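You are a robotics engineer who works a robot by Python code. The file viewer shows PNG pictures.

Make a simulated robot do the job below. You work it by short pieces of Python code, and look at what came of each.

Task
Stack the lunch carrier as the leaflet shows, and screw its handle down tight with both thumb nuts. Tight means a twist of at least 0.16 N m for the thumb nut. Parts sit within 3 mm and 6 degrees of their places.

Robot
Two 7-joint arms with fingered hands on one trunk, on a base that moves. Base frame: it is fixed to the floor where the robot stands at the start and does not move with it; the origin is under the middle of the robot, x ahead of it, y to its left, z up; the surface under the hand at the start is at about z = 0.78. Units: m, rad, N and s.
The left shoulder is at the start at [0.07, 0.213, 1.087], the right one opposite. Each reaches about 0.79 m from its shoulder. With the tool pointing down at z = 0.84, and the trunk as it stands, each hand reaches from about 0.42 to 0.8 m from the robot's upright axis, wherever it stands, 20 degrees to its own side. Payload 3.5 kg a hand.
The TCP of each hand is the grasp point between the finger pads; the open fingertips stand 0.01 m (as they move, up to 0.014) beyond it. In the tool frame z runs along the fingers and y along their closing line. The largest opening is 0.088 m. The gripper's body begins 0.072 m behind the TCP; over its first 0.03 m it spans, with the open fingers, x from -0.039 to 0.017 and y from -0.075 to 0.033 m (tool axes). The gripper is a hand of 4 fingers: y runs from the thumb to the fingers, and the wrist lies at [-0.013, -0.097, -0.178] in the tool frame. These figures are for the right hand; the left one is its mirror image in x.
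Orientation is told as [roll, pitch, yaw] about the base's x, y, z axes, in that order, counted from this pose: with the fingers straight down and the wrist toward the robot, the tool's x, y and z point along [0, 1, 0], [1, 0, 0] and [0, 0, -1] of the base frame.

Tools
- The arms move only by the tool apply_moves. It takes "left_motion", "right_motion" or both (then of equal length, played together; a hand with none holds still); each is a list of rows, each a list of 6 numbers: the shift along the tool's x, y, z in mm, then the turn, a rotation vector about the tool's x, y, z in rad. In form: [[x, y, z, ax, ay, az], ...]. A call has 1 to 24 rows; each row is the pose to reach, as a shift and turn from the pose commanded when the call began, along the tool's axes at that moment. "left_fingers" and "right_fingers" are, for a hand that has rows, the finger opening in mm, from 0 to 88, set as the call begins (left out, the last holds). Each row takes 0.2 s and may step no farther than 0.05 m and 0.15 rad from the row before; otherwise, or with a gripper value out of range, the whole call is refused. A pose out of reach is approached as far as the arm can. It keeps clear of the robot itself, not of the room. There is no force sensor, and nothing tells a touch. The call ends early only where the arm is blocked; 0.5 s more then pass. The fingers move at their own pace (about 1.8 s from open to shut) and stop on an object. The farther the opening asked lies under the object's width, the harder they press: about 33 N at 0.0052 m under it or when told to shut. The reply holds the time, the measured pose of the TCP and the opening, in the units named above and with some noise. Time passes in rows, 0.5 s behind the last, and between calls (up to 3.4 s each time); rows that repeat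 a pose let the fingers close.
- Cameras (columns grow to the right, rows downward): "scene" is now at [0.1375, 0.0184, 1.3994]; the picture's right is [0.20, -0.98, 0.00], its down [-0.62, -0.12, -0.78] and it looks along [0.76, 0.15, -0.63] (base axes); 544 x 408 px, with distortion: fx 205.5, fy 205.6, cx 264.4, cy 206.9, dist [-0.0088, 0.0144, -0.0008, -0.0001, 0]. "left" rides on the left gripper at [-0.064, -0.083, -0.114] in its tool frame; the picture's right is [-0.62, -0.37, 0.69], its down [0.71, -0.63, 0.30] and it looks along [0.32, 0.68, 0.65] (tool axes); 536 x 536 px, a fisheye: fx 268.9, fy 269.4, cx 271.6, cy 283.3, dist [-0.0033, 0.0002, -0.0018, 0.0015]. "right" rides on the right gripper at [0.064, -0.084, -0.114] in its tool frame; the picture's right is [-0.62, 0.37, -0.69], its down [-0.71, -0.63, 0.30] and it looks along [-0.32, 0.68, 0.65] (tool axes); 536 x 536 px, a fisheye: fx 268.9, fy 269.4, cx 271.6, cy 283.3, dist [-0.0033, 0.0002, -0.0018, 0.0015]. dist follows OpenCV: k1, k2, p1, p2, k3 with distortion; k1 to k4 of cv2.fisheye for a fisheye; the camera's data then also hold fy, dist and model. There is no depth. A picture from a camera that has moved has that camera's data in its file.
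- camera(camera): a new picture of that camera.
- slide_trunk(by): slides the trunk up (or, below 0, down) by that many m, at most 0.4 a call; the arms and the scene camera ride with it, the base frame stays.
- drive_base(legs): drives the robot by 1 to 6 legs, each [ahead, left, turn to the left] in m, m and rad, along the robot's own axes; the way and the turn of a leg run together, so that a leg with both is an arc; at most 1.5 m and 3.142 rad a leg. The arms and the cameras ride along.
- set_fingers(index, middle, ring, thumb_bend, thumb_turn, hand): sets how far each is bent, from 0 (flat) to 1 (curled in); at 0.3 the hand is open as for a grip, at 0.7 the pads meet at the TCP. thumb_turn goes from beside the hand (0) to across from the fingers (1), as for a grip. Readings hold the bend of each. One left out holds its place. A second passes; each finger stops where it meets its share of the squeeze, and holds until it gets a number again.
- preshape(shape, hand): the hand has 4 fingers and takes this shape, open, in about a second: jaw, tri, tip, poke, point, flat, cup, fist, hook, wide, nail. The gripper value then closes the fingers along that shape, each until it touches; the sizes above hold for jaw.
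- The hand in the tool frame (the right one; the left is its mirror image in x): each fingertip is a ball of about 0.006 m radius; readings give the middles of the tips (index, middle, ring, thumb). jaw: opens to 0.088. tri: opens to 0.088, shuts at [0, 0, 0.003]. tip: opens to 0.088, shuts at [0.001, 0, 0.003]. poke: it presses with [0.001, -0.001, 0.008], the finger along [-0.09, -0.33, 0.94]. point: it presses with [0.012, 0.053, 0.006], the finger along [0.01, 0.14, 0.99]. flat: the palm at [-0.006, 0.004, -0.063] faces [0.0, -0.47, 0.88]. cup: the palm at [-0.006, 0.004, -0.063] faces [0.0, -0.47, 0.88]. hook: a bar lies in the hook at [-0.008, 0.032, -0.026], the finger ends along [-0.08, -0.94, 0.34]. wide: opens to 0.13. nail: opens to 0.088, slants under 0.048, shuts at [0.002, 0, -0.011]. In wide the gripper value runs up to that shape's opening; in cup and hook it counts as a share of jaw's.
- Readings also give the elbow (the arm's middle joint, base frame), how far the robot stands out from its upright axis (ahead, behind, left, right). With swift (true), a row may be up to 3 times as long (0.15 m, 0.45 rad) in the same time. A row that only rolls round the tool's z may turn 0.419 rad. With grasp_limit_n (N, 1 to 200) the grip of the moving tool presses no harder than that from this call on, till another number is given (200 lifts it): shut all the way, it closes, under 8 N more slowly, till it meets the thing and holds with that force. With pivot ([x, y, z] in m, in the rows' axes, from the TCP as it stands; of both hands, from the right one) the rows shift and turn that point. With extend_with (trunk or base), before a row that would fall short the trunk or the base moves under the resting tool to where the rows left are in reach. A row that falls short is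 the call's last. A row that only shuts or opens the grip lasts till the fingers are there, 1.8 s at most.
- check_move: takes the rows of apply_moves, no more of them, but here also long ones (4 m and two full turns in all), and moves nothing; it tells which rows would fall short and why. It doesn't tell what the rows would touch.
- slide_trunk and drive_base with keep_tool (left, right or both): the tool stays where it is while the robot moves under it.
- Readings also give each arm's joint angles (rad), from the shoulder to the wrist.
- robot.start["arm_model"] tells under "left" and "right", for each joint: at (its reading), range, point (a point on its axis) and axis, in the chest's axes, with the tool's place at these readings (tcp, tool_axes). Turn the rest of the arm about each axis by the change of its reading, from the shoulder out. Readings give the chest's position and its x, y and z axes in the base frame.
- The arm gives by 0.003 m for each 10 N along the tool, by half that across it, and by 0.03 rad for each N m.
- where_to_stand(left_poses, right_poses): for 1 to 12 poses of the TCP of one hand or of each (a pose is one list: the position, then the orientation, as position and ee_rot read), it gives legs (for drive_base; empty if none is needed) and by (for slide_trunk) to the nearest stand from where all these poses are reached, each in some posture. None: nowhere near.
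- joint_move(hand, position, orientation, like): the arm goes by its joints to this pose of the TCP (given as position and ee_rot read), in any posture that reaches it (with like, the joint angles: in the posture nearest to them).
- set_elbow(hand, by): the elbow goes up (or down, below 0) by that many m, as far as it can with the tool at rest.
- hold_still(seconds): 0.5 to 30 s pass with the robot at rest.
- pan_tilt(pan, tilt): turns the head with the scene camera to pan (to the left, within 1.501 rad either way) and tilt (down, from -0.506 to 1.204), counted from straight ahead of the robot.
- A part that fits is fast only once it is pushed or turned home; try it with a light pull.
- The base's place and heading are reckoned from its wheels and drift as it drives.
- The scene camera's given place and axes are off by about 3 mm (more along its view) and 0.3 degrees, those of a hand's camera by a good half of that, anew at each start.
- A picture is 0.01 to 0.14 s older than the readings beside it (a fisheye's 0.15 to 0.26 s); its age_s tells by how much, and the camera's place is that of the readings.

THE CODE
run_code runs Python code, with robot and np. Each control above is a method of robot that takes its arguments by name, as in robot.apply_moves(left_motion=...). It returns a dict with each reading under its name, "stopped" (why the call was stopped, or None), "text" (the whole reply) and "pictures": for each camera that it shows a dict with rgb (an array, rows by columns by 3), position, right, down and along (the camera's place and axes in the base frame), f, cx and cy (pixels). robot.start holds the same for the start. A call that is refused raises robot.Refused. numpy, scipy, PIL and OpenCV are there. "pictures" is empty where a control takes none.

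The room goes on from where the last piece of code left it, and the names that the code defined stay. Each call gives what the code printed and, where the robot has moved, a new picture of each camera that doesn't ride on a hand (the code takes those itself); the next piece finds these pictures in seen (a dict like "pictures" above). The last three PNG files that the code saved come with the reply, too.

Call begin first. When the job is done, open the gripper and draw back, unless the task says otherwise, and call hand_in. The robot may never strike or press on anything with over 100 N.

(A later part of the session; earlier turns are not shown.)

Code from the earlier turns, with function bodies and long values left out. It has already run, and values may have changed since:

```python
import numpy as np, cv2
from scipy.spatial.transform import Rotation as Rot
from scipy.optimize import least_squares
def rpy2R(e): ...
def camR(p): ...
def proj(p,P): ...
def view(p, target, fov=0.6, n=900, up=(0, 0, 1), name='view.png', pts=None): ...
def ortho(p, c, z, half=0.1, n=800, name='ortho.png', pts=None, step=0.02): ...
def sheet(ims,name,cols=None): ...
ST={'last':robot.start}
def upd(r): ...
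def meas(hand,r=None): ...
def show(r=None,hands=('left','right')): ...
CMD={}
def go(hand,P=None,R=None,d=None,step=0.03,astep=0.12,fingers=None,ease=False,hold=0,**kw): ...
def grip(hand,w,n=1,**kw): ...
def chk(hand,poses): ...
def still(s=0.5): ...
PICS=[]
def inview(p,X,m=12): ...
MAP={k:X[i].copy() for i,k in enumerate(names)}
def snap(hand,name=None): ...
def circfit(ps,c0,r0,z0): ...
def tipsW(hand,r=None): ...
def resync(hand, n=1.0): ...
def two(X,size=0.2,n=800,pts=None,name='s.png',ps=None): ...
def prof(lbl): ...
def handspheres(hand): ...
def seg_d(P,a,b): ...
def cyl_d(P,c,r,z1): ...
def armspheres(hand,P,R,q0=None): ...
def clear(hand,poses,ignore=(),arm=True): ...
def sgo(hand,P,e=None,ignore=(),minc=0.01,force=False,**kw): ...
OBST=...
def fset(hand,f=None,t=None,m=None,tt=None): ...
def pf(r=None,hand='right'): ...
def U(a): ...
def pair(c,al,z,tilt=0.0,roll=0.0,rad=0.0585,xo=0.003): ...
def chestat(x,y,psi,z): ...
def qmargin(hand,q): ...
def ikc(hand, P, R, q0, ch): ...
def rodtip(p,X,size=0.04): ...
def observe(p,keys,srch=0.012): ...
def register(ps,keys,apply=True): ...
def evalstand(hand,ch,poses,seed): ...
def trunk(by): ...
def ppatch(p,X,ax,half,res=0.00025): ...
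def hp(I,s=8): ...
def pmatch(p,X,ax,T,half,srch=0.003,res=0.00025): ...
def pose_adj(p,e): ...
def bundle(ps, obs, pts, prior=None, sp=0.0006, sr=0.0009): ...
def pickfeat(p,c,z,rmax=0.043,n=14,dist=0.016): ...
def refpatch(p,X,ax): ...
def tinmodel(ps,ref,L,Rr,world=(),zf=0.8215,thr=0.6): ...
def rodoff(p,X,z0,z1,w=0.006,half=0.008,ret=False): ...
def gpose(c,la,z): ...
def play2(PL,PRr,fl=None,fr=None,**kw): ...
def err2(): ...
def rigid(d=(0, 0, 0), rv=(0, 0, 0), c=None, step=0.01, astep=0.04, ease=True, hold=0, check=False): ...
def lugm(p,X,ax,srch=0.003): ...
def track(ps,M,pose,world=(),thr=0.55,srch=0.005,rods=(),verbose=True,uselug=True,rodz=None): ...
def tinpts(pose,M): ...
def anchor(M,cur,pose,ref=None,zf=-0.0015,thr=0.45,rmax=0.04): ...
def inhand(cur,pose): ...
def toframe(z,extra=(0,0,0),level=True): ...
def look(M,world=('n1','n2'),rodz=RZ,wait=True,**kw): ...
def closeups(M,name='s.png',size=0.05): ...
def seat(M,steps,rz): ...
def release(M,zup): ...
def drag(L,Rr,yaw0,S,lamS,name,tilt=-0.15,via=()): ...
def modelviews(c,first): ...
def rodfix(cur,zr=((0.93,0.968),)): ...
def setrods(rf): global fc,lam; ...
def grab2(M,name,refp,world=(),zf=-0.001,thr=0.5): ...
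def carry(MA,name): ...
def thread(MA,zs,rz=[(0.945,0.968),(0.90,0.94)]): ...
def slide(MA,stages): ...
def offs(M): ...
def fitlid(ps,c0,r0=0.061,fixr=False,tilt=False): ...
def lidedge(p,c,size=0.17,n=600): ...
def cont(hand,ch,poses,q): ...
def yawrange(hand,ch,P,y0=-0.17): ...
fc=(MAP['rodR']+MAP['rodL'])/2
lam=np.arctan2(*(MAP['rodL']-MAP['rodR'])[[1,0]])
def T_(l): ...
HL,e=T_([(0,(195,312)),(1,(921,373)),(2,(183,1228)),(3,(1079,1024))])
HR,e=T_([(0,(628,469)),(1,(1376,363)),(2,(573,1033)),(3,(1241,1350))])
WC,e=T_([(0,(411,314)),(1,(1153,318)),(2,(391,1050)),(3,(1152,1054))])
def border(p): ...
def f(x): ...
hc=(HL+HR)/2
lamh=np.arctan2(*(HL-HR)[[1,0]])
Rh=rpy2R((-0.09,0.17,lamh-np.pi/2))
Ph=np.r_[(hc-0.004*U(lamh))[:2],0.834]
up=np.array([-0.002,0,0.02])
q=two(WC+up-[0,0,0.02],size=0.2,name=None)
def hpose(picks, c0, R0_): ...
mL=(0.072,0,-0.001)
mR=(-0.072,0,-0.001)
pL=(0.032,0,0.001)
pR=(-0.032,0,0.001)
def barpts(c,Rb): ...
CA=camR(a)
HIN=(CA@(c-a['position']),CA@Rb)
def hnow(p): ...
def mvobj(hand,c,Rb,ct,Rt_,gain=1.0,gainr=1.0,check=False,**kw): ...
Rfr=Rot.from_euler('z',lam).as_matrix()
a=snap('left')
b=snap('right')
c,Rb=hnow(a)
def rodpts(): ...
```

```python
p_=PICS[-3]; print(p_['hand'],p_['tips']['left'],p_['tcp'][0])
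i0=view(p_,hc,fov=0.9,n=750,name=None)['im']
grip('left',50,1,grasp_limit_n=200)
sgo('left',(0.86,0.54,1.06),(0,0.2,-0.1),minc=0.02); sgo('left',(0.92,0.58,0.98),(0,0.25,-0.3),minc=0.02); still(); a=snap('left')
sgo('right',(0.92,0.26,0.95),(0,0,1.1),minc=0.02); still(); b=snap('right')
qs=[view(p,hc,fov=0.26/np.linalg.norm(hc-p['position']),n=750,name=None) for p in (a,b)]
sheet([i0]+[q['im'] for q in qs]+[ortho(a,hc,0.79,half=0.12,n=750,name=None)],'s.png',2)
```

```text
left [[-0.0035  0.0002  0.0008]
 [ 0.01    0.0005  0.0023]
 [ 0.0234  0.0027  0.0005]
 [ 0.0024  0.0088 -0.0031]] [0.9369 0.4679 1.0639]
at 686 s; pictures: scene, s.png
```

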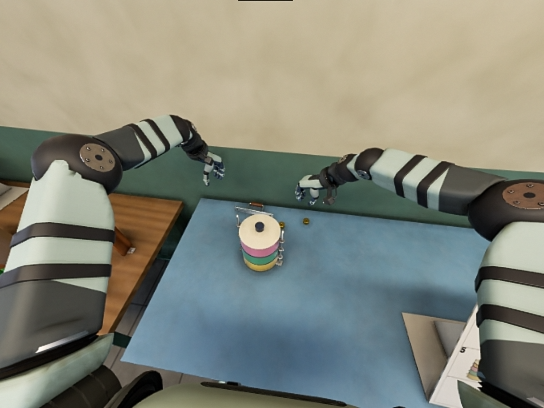

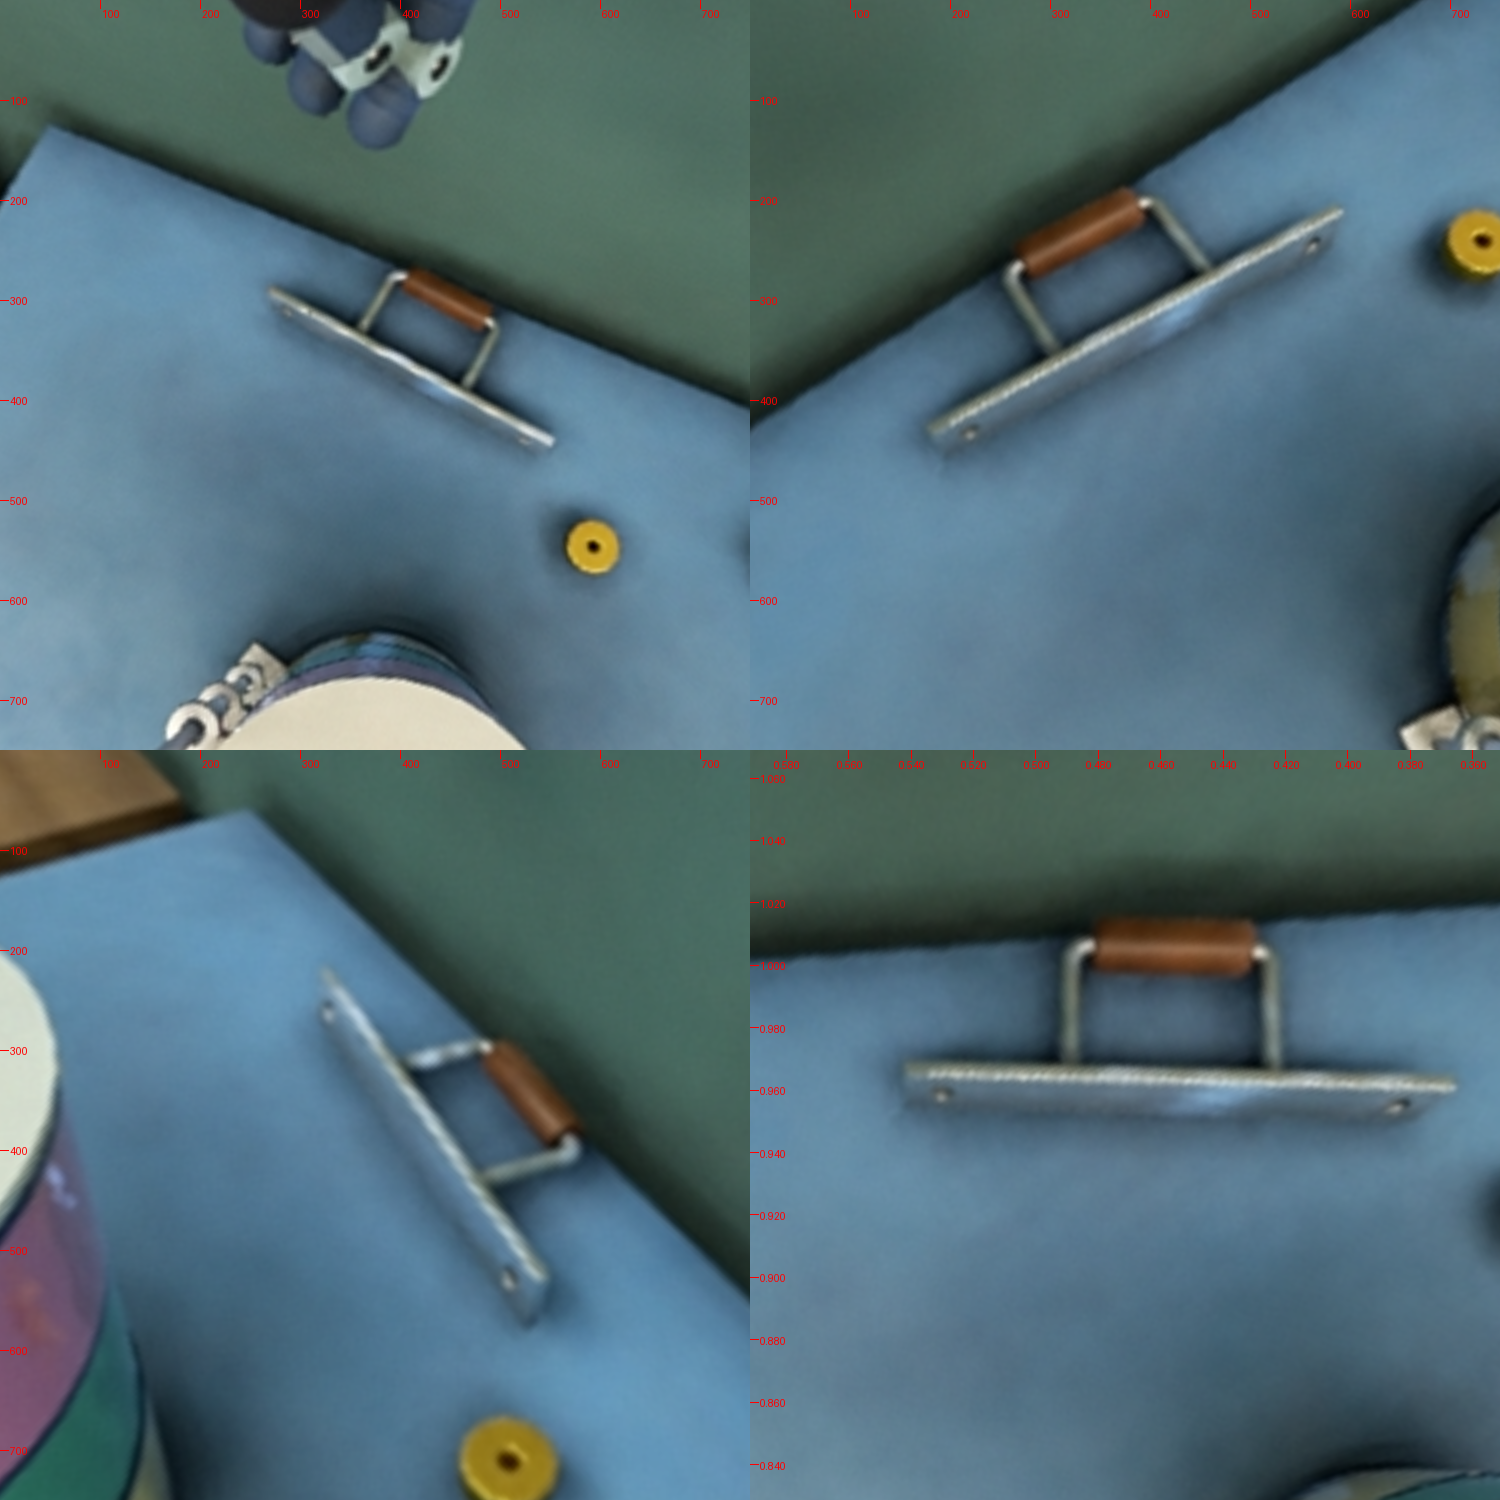

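```python
q0=view(p_,hc,fov=0.9,n=750,name=None); qs=[q0]+qs
Rs=Rot.from_euler('z',np.pi/2).as_matrix()@Rot.from_euler('x',np.radians(96)).as_matrix()
uL=(0.072,0,-0.003); uR=(-0.072,0,-0.003); wC=(0,0,0.046)
c,Rb=hpose([(qs[0],uL,(288,313)),(qs[0],uR,(524,439)),(qs[0],wC,(448,297)),(qs[1],uL,(970-750,433)),(qs[1],uR,(1314-750,245)),(qs[1],wC,(1082-750,233)),(qs[2],uL,(328,1014-750)),(qs[2],uR,(509,1279-750)),(qs[2],wC,(531,1091-750))],np.array([0.957,0.455,0.794]),Rs)
print(c,Rb,c+Rb@wC)
two(c,size=0.22,pts=barpts(c,Rb),ps=[a,b])
print(observe(a,['n1']),proj(a,MAP['n1']),observe(b,['n1','n2']),proj(b,[MAP['n1'],MAP['n2']]))
```

```text
res mm [-0.1 -1.   0.   0.4 -0.6  0.5  0.6  0.2 -0.1 -0.1 -0.1 -0.3  0.2  0.3  0.4 -0.  -0.3 -0.1]
[0.9581 0.4577 0.7935] [[ 0.0279 -0.0031  0.9996]
 [ 0.9995  0.0148 -0.0278]
 [-0.0148  0.9999  0.0035]] [1.0041 0.4564 0.7937]
[('n1', array([445.1589, 152.5244]))] [[445.8947 153.4928]] [('n1', array([169.5983, 295.6914])), ('n2', array([189.4943, 385.5702]))] [[167.9196 296.2433]
 [188.8616 385.9494]]
at 686 s; pictures: s.png
```

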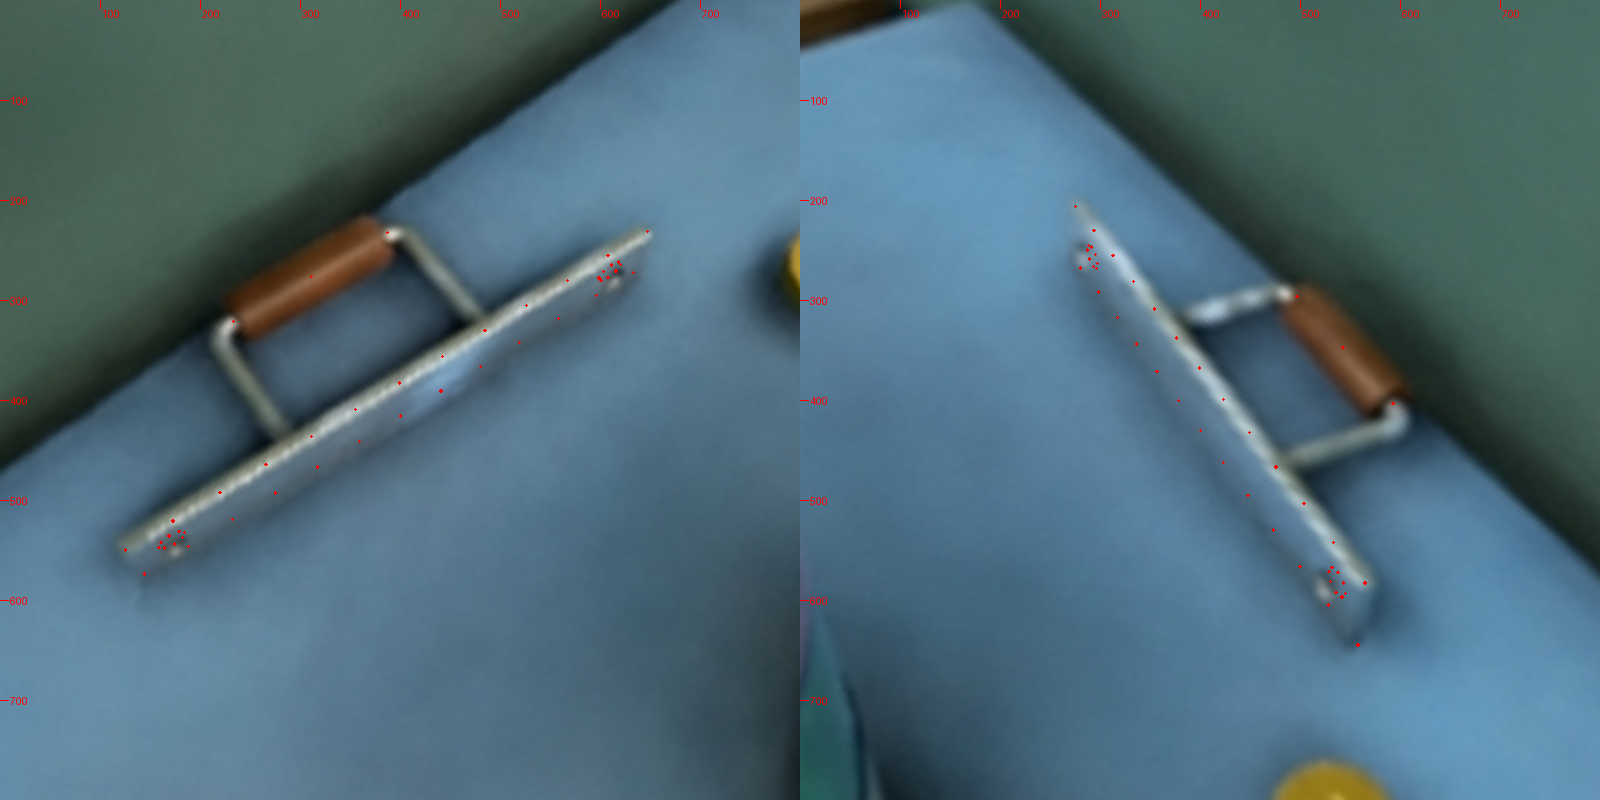

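```python
import inspect
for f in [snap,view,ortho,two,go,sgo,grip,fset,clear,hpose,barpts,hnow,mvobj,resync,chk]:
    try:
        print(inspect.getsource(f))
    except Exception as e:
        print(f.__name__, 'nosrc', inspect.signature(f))
print(OBST.keys() if hasattr(OBST,'keys') else OBST)
print(c,Rb)
a=snap('left'); b=snap('right')
from PIL import Image
Image.fromarray(np.hstack([a['rgb'],b['rgb']])).save('s.png')
```

```text
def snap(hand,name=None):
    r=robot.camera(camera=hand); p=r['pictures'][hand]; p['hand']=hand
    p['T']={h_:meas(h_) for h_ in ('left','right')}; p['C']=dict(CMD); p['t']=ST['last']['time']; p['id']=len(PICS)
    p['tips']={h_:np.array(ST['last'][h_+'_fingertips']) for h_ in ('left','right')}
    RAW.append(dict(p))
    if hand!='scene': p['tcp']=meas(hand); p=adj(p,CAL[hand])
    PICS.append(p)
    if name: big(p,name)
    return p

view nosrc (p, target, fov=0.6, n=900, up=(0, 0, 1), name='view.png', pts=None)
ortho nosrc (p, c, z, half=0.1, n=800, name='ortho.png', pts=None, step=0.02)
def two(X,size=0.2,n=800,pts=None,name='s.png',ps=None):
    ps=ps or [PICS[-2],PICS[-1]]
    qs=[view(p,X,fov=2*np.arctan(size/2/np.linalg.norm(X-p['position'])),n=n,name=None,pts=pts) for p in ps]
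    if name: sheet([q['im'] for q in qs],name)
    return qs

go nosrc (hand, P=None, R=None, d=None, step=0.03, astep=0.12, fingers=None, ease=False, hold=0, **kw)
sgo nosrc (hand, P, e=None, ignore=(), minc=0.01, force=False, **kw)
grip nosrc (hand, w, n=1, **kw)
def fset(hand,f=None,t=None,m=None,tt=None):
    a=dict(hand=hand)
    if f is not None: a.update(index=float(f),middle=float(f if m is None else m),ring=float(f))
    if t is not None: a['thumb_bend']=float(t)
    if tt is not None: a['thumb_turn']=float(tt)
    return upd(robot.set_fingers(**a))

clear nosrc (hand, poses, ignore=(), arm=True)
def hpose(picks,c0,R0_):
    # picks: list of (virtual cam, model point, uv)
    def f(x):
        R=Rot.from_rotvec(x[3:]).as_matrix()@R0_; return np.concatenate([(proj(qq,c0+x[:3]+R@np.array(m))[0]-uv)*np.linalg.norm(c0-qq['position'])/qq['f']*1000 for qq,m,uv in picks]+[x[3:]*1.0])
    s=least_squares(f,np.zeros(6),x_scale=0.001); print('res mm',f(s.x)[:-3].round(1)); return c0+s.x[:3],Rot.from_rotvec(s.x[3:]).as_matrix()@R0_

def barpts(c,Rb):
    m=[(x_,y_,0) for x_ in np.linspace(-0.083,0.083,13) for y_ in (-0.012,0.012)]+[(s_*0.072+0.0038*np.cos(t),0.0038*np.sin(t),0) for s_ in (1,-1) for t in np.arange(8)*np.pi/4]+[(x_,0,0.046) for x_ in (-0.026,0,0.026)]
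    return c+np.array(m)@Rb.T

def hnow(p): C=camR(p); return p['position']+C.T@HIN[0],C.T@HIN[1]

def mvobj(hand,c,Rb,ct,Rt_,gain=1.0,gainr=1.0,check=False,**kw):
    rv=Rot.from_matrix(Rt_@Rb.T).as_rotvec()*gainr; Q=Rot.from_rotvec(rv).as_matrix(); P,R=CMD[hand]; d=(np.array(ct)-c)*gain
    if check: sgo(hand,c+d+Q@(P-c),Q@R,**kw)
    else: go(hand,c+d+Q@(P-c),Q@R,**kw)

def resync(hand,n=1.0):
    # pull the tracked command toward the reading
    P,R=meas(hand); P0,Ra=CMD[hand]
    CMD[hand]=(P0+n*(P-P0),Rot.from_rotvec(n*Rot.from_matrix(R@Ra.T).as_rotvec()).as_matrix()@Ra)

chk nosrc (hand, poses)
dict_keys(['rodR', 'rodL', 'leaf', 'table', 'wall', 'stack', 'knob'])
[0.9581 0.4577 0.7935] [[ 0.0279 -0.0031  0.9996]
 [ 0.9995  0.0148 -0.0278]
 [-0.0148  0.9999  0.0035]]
at 686 s; pictures: s.png
```

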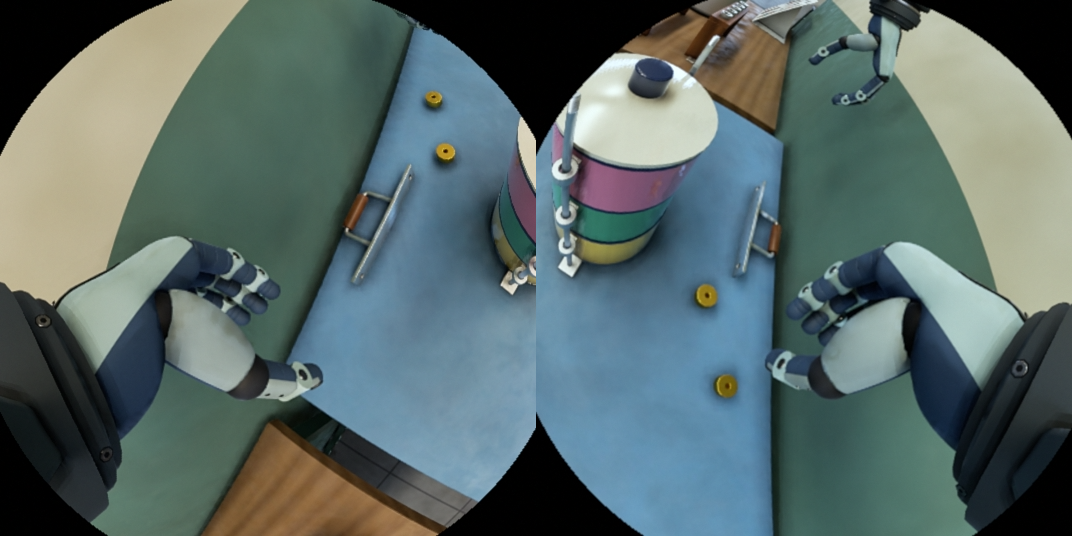

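```python
qs=two(c,0.24,800,pts=barpts(c,Rb))
for k,v in OBST.items(): print(k,v if not callable(v) else 'fn')
show(hands=('left','right'))
print(ST['last'].keys())
print(ST['last']['left_fingertips'])
```

```text
rodR ('seg', array([0.765 , 0.3106, 0.78  ]), array([0.765 , 0.3106, 0.979 ]), 0.003)
rodL ('seg', array([0.7877, 0.4526, 0.78  ]), array([0.7877, 0.4526, 0.979 ]), 0.003)
leaf ('pts', array([[ 0.5034, -0.0911,  0.785 ],
       [ 0.5131, -0.0902,  0.8027],
       [ 0.5228, -0.0892,  0.8203],
       ...,
       [ 0.6935, -0.5022,  0.785 ],
       [ 0.7146, -0.5004,  0.785 ],
       [ 0.7357, -0.4985,  0.785 ]], shape=(572, 3)))
table ('plane', (0, 0, 1), 0.781)
wall ('plane', (np.float64(-0.9971738122270765), np.float64(-0.07512914353644107), 0), -1.055)
stack ('cyl', array([0.7764, 0.3816, 0.    ]), 0.063, 0.95)
knob ('cyl', array([0.7764, 0.3816, 0.    ]), 0.013, 0.967)
left p [0.9191 0.5812 0.9801] rpy [-0.003  0.245 -0.296] w 0.0481 q [ 2.079  0.29   0.431  0.993  0.41  -0.719 -0.883] elb [0.5968 0.5878 1.2725]
right p [0.9201 0.261  0.9497] rpy [-0.003  0.001  1.097] w 0.0228 q [ 1.929  0.407  0.96   1.307  0.497 -0.391 -1.37 ] elb [ 0.6764 -0.0038  1.2381]
t 685.8 base [0.3027, 0.2578, 0.13] chest [0.3064, 0.2603, 1.1571]
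dict_keys(['stopped', 'text', 'time', 'left_position', 'left_ee_rot', 'left_width', 'left_shape', 'left_bend', 'left_fingertips', 'left_joint angles', 'left_elbow', 'right_position', 'right_ee_rot', 'right_width', 'right_shape', 'right_bend', 'right_fingertips', 'right_joint angles', 'right_elbow', 'trunk travel left (down, up)', 'robot x, y, heading', 'stands out', 'chest position', 'chest axes', 'head pan, tilt', 'pictures'])
[[-0.0044, 0.0312, 0.0023], [0.009, 0.0297, 0.004], [0.0232, 0.0312, 0.0002], [-0.0002, -0.0322, 0.003]]
at 686 s; pictures: s.png
```

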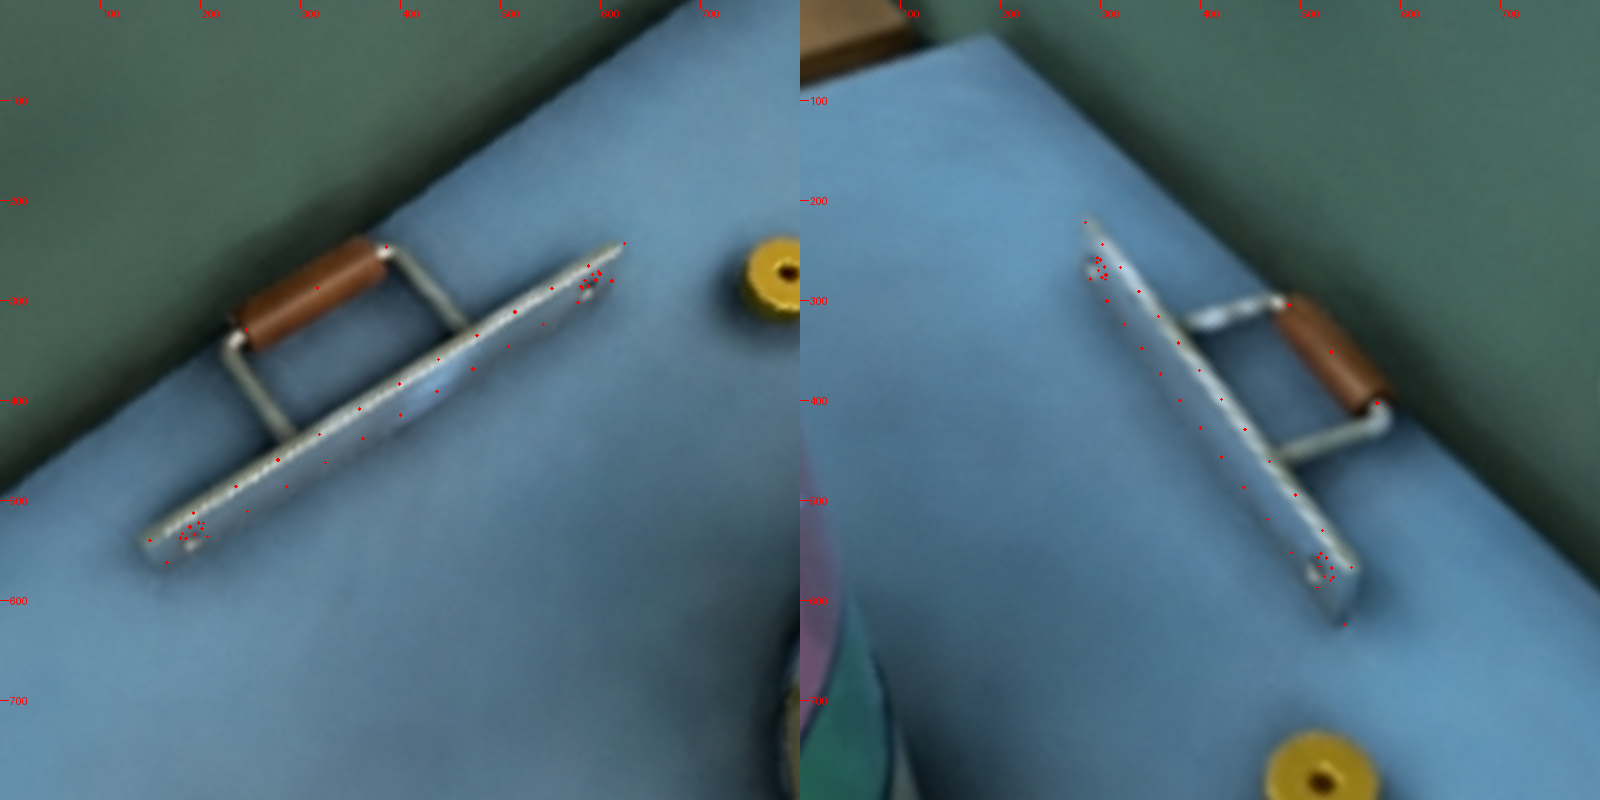

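```python
r=upd(robot.preshape(shape='tri',hand='left'))
grip('left',18,1)
print(ST['last']['left_fingertips'])
eL=(0,0.16,-0.028)
RL=rpy2R(eL)
pc=c-0.0015*Rb[:,2]; pc[2]=0.7985
Pg=pc-RL@np.array([0,0,0.003])
for z in (0.12,0.04,0):
    print(z,clear('left',[(Pg+[0,0,z],RL)],ignore=('table',)))
print(chk('left',[(Pg+[0,0.06,0.14],RL),(Pg+[0,0,0.04],RL),(Pg,RL)]))
```

```text
[[-0.0074, 0.0143, 0.0034], [0.0069, 0.014, 0.0029], [0.0212, -0.0062, -0.0466], [0.0002, -0.0153, 0.0032]]
0.12 {'wall': 0.019, 'other': 0.088, 'stack': 0.092, 'knob': 0.107}
0.04 {'wall': 0.019, 'stack': 0.028, 'rodL': 0.058, 'knob': 0.071}
0 {'wall': 0.019, 'stack': 0.021, 'rodL': 0.029, 'knob': 0.066}
every row is in reach
every row is in reach
left fingertips at the last pose, as now bent (base frame): [[0.971, 0.451, 0.797], [0.971, 0.465, 0.797], [0.96, 0.479, 0.848], [0.942, 0.458, 0.801]]
at 689 s; pictures: scene
```

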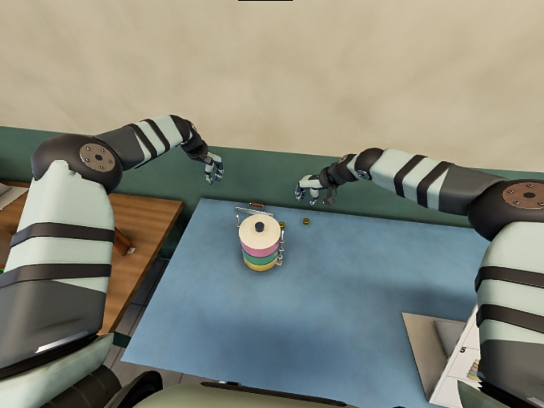

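```python
sgo('left',Pg+[0,0.0,0.14],eL,ignore=('table',))
sgo('left',Pg+[0,0.0,0.03],eL,ignore=('table',),ease=True)
still(0.5)
a=snap('left'); b=snap('right')
print(meas('left')[0]-CMD['left'][0])
qs=two(c+[0,0,0.015],0.2,800,pts=np.vstack([barpts(c,Rb),tipsW('left')]))
```

```text
[ 0.0009 -0.0015  0.0001]
at 694 s; pictures: scene, s.png
```

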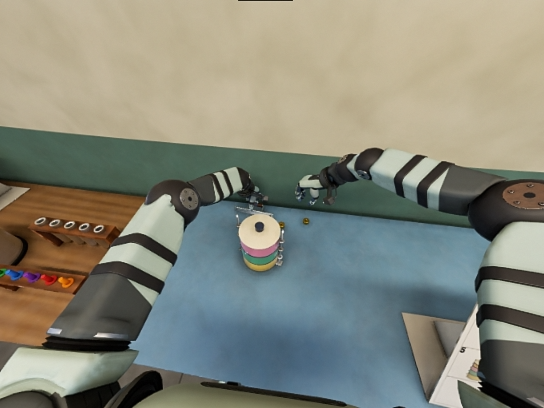

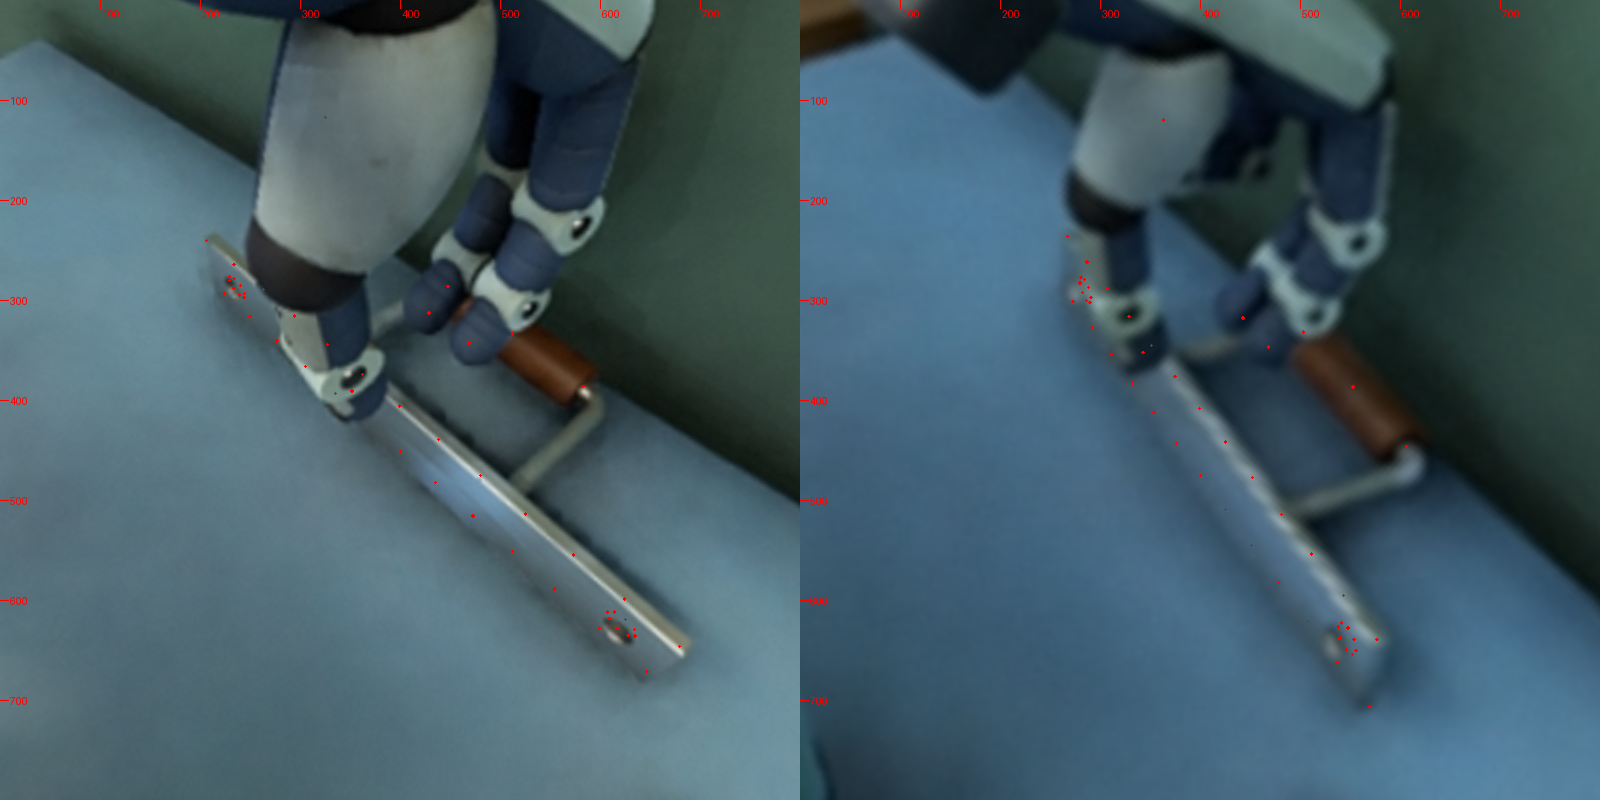

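```python
Pg2=Pg+[-0.002,0.001,-0.003]
go('left',Pg2,RL,step=0.012,ease=True)
print(meas('left')[0]-CMD['left'][0], tipsW('left').round(4))
r=grip('left',0,4,grasp_limit_n=10)
still(0.5)
print(ST['last']['left_width'],ST['last']['left_fingertips'],meas('left')[0]-CMD['left'][0])
a=snap('left'); b=snap('right')
qs=two(c+[0,0,0.01],0.2,800,pts=np.vstack([barpts(c,Rb),tipsW('left')]))
```

```text
[ 0.0031 -0.0014 -0.0008] [[0.9724 0.4502 0.7928]
 [0.9729 0.4633 0.7921]
 [0.9598 0.4786 0.8447]
 [0.9421 0.4573 0.7984]]
0.0014 [[-0.0068, 0.0059, 0.0037], [0.0082, 0.007, 0.0034], [0.0209, -0.0041, -0.0556], [0.0004, -0.0056, 0.0021]] [ 0.0023 -0.0007 -0.0001]
at 699 s; pictures: scene, s.png
```

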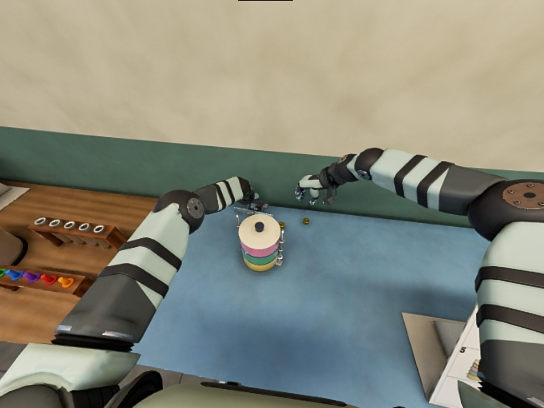

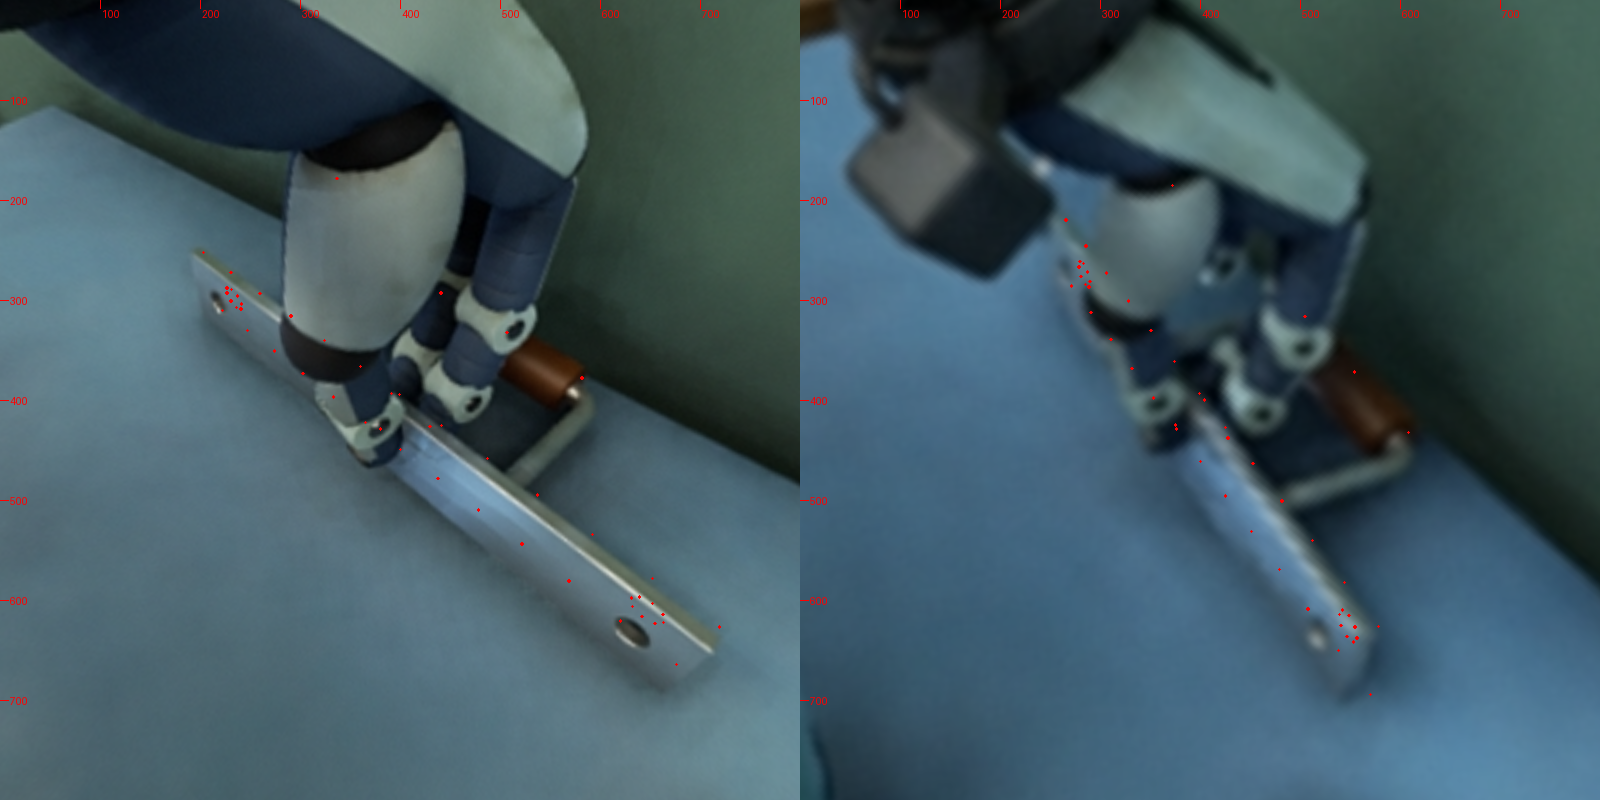

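```python
P0=CMD['left'][0].copy()
way=[P0+[-0.006,0,0.002],P0+[-0.008,0.04,0.002],P0+[-0.008,0.08,0.002],P0+[-0.015,0.12,0.002],P0+[-0.04,0.135,0.002],P0+[-0.075,0.135,0.002]]
for w in way: print(clear('left',[(w,RL)],ignore=('table',)))
print(chk('left',[(w,RL) for w in way]))
go('left',way[0],RL,step=0.004)
go('left',way[1],RL,step=0.008)
a=snap('left'); b=snap('right')
print(ST['last']['left_width'],meas('left')[0]-CMD['left'][0])
qs=two(c+[-0.01,0.04,0.01],0.24,800)
```

```text
{'stack': 0.013, 'rodL': 0.027, 'wall': 0.03, 'knob': 0.063}
{'stack': 0.023, 'wall': 0.029, 'rodL': 0.04, 'knob': 0.073}
{'wall': 0.026, 'stack': 0.046, 'rodL': 0.061, 'knob': 0.096}
{'wall': 0.03, 'rodL': 0.072, 'stack': 0.072, 'knob': 0.122}
{'wall': 0.053, 'rodL': 0.066, 'stack': 0.073, 'knob': 0.123}
{'rodL': 0.051, 'stack': 0.062, 'wall': 0.088, 'knob': 0.112}
every row is in reach
every row is in reach
left fingertips at the last pose, as now bent (base frame): [[0.885, 0.586, 0.795], [0.886, 0.601, 0.796], [0.886, 0.615, 0.855], [0.874, 0.594, 0.799]]
0.0013 [-0.0004 -0.      0.0005]
at 701 s; pictures: scene, s.png
```

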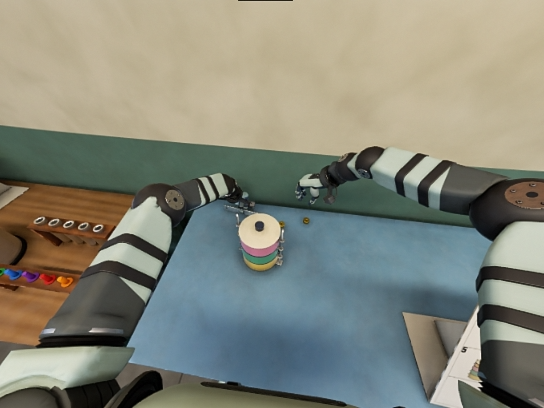

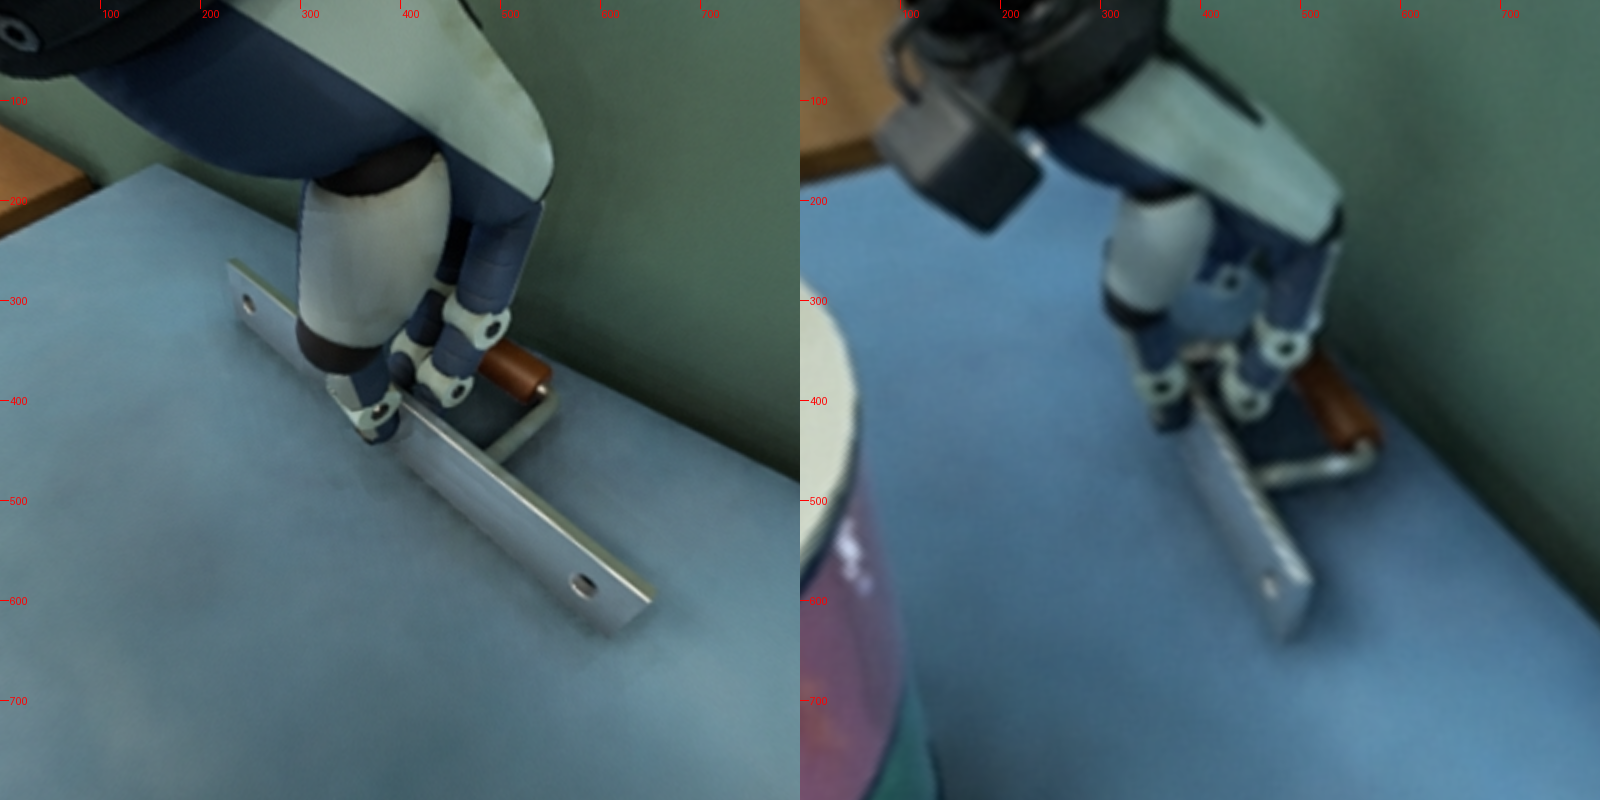

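```python
way2=way[2:]+[P0+[-0.115,0.135,0.002]]
print(clear('left',[(way2[-1],RL)],ignore=('table',)))
for w in way2: go('left',w,RL,step=0.012)
go('left',d=[0,0,-0.002])
grip('left',18,3)
print(ST['last']['left_width'])
go('left',d=[0,0,0.04],step=0.015)
still(0.5)
c=c+way2[-1]-P0+[-0.003,0,-0.002]
a=snap('left'); b=snap('right')
qs=two(c+[0.01,0,0.0],0.22,800,pts=barpts(c,Rb))
```

```text
{'rodL': 0.051, 'stack': 0.059, 'knob': 0.109, 'wall': 0.128}
0.0166
at 712 s; pictures: scene, s.png
```

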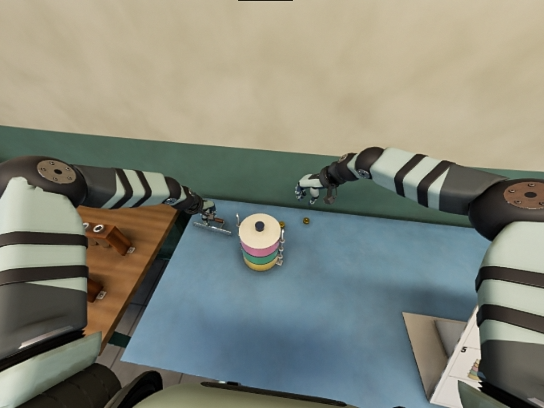

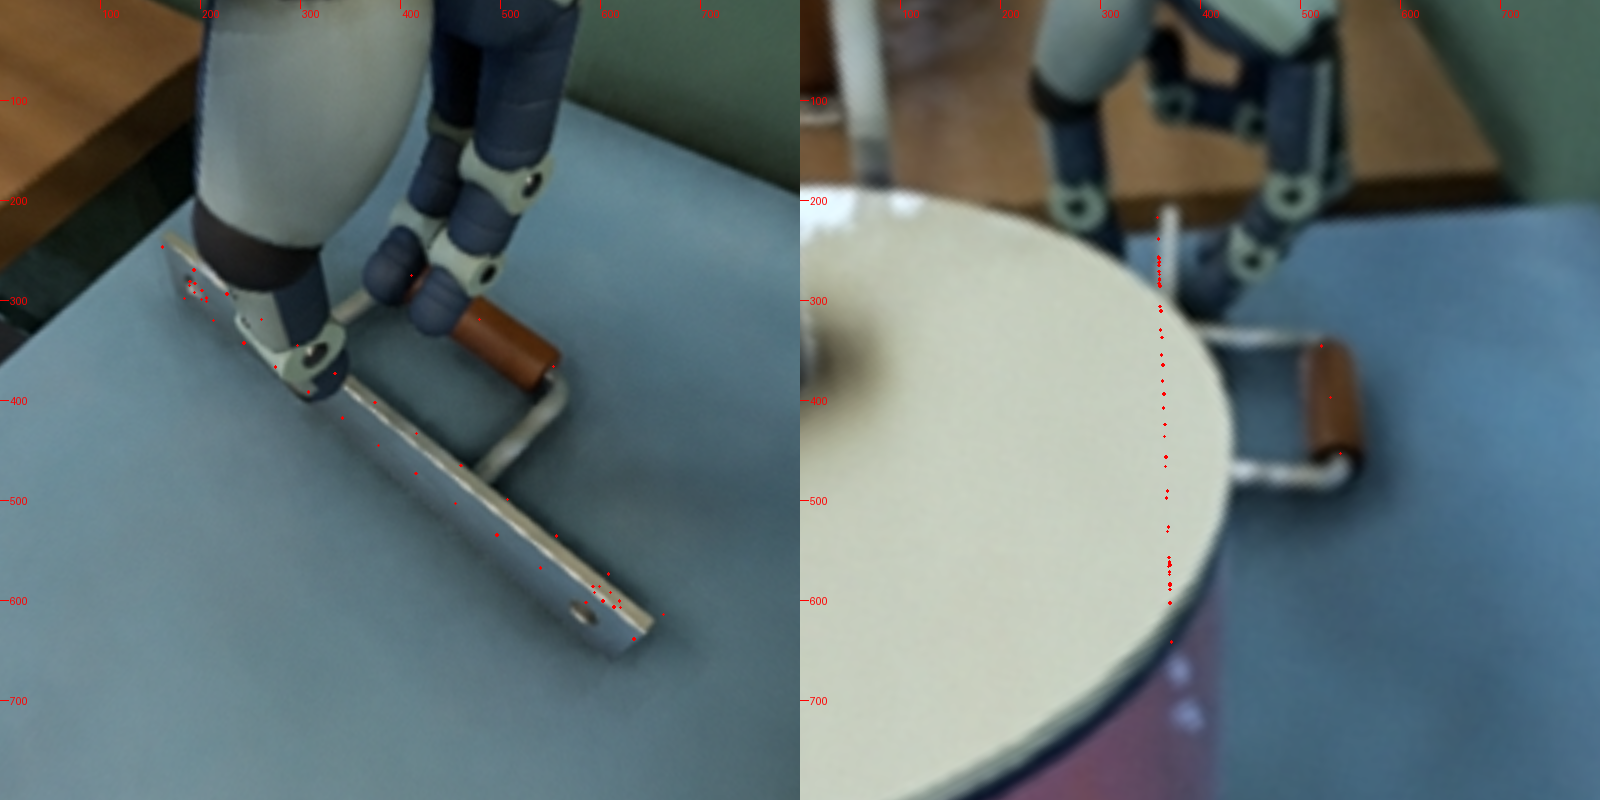

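```python
sgo('left',np.array([0.88,0.593,0.87]),(0,0,-0.028),ignore=('table',))
sgo('right',np.array([0.945,0.31,0.98]),(0,0,1.3))
upd(robot.preshape(shape='nail',hand='left'))
ims=[]
for w in (30,20,12,6,0):
    grip('left',w,3,grasp_limit_n=5)
    still(0.5)
    print(w,ST['last']['left_width'],ST['last']['left_fingertips'])
    if w in (30,12,0):
        b=snap('right'); q=view(b,meas('left')[0]+[0,0,0.01],fov=0.35,n=500,name=None,pts=tipsW('left')); ims.append(q['im'])
        a=snap('left'); q=view(a,meas('left')[0]+[0,0,0.01],fov=0.7,n=500,name=None,pts=tipsW('left')); ims.append(q['im'])
sheet(ims[0::2]+ims[1::2],'s.png',3)
```

```text
30 0.0305 [[-0.0004, 0.0214, -0.0104], [0.009, -0.0028, -0.0401], [0.021, -0.0061, -0.0451], [-0.0012, -0.0216, -0.0123]]
20 0.0202 [[-0.002, 0.0162, -0.0104], [0.0069, -0.0024, -0.0403], [0.0211, -0.0062, -0.0466], [-0.0022, -0.017, -0.0118]]
12 0.0118 [[-0.0031, 0.012, -0.0102], [0.0069, -0.0024, -0.0403], [0.0221, -0.0052, -0.0471], [-0.0027, -0.0134, -0.0115]]
6 0.0063 [[-0.0029, 0.0093, -0.0106], [0.0071, -0.0029, -0.0384], [0.0216, -0.0062, -0.0465], [-0.0021, -0.0097, -0.0121]]
0 0.0 [[-0.0041, 0.0036, -0.0099], [0.0067, -0.002, -0.0473], [0.0217, -0.0052, -0.0523], [-0.0015, -0.0059, -0.0123]]
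at 726 s; pictures: scene, s.png
```

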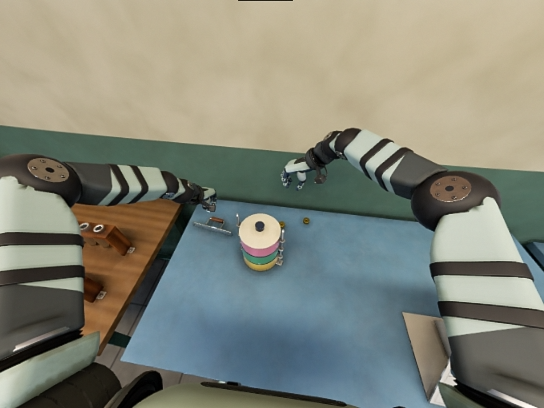

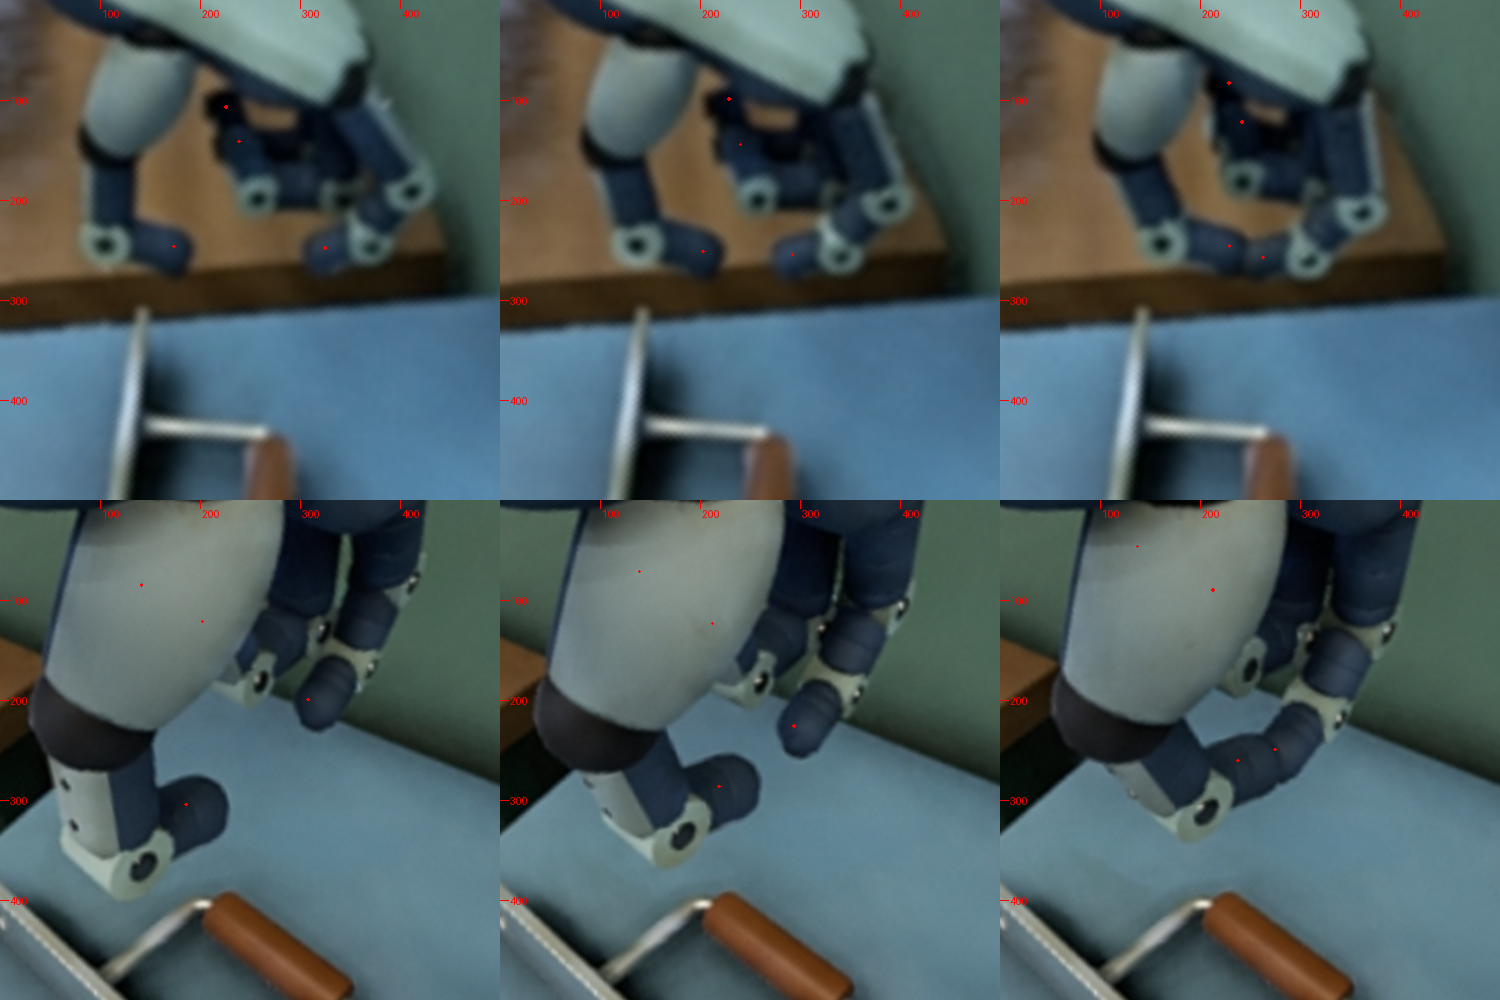

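```python
grip('left',22,3,grasp_limit_n=5)
still(0.5)
a=snap('left'); b=snap('right')
qs=two(c+[0.015,0,0.0],0.2,900,pts=barpts(c,Rb))
```

```text
at 728 s; pictures: scene, s.png
```

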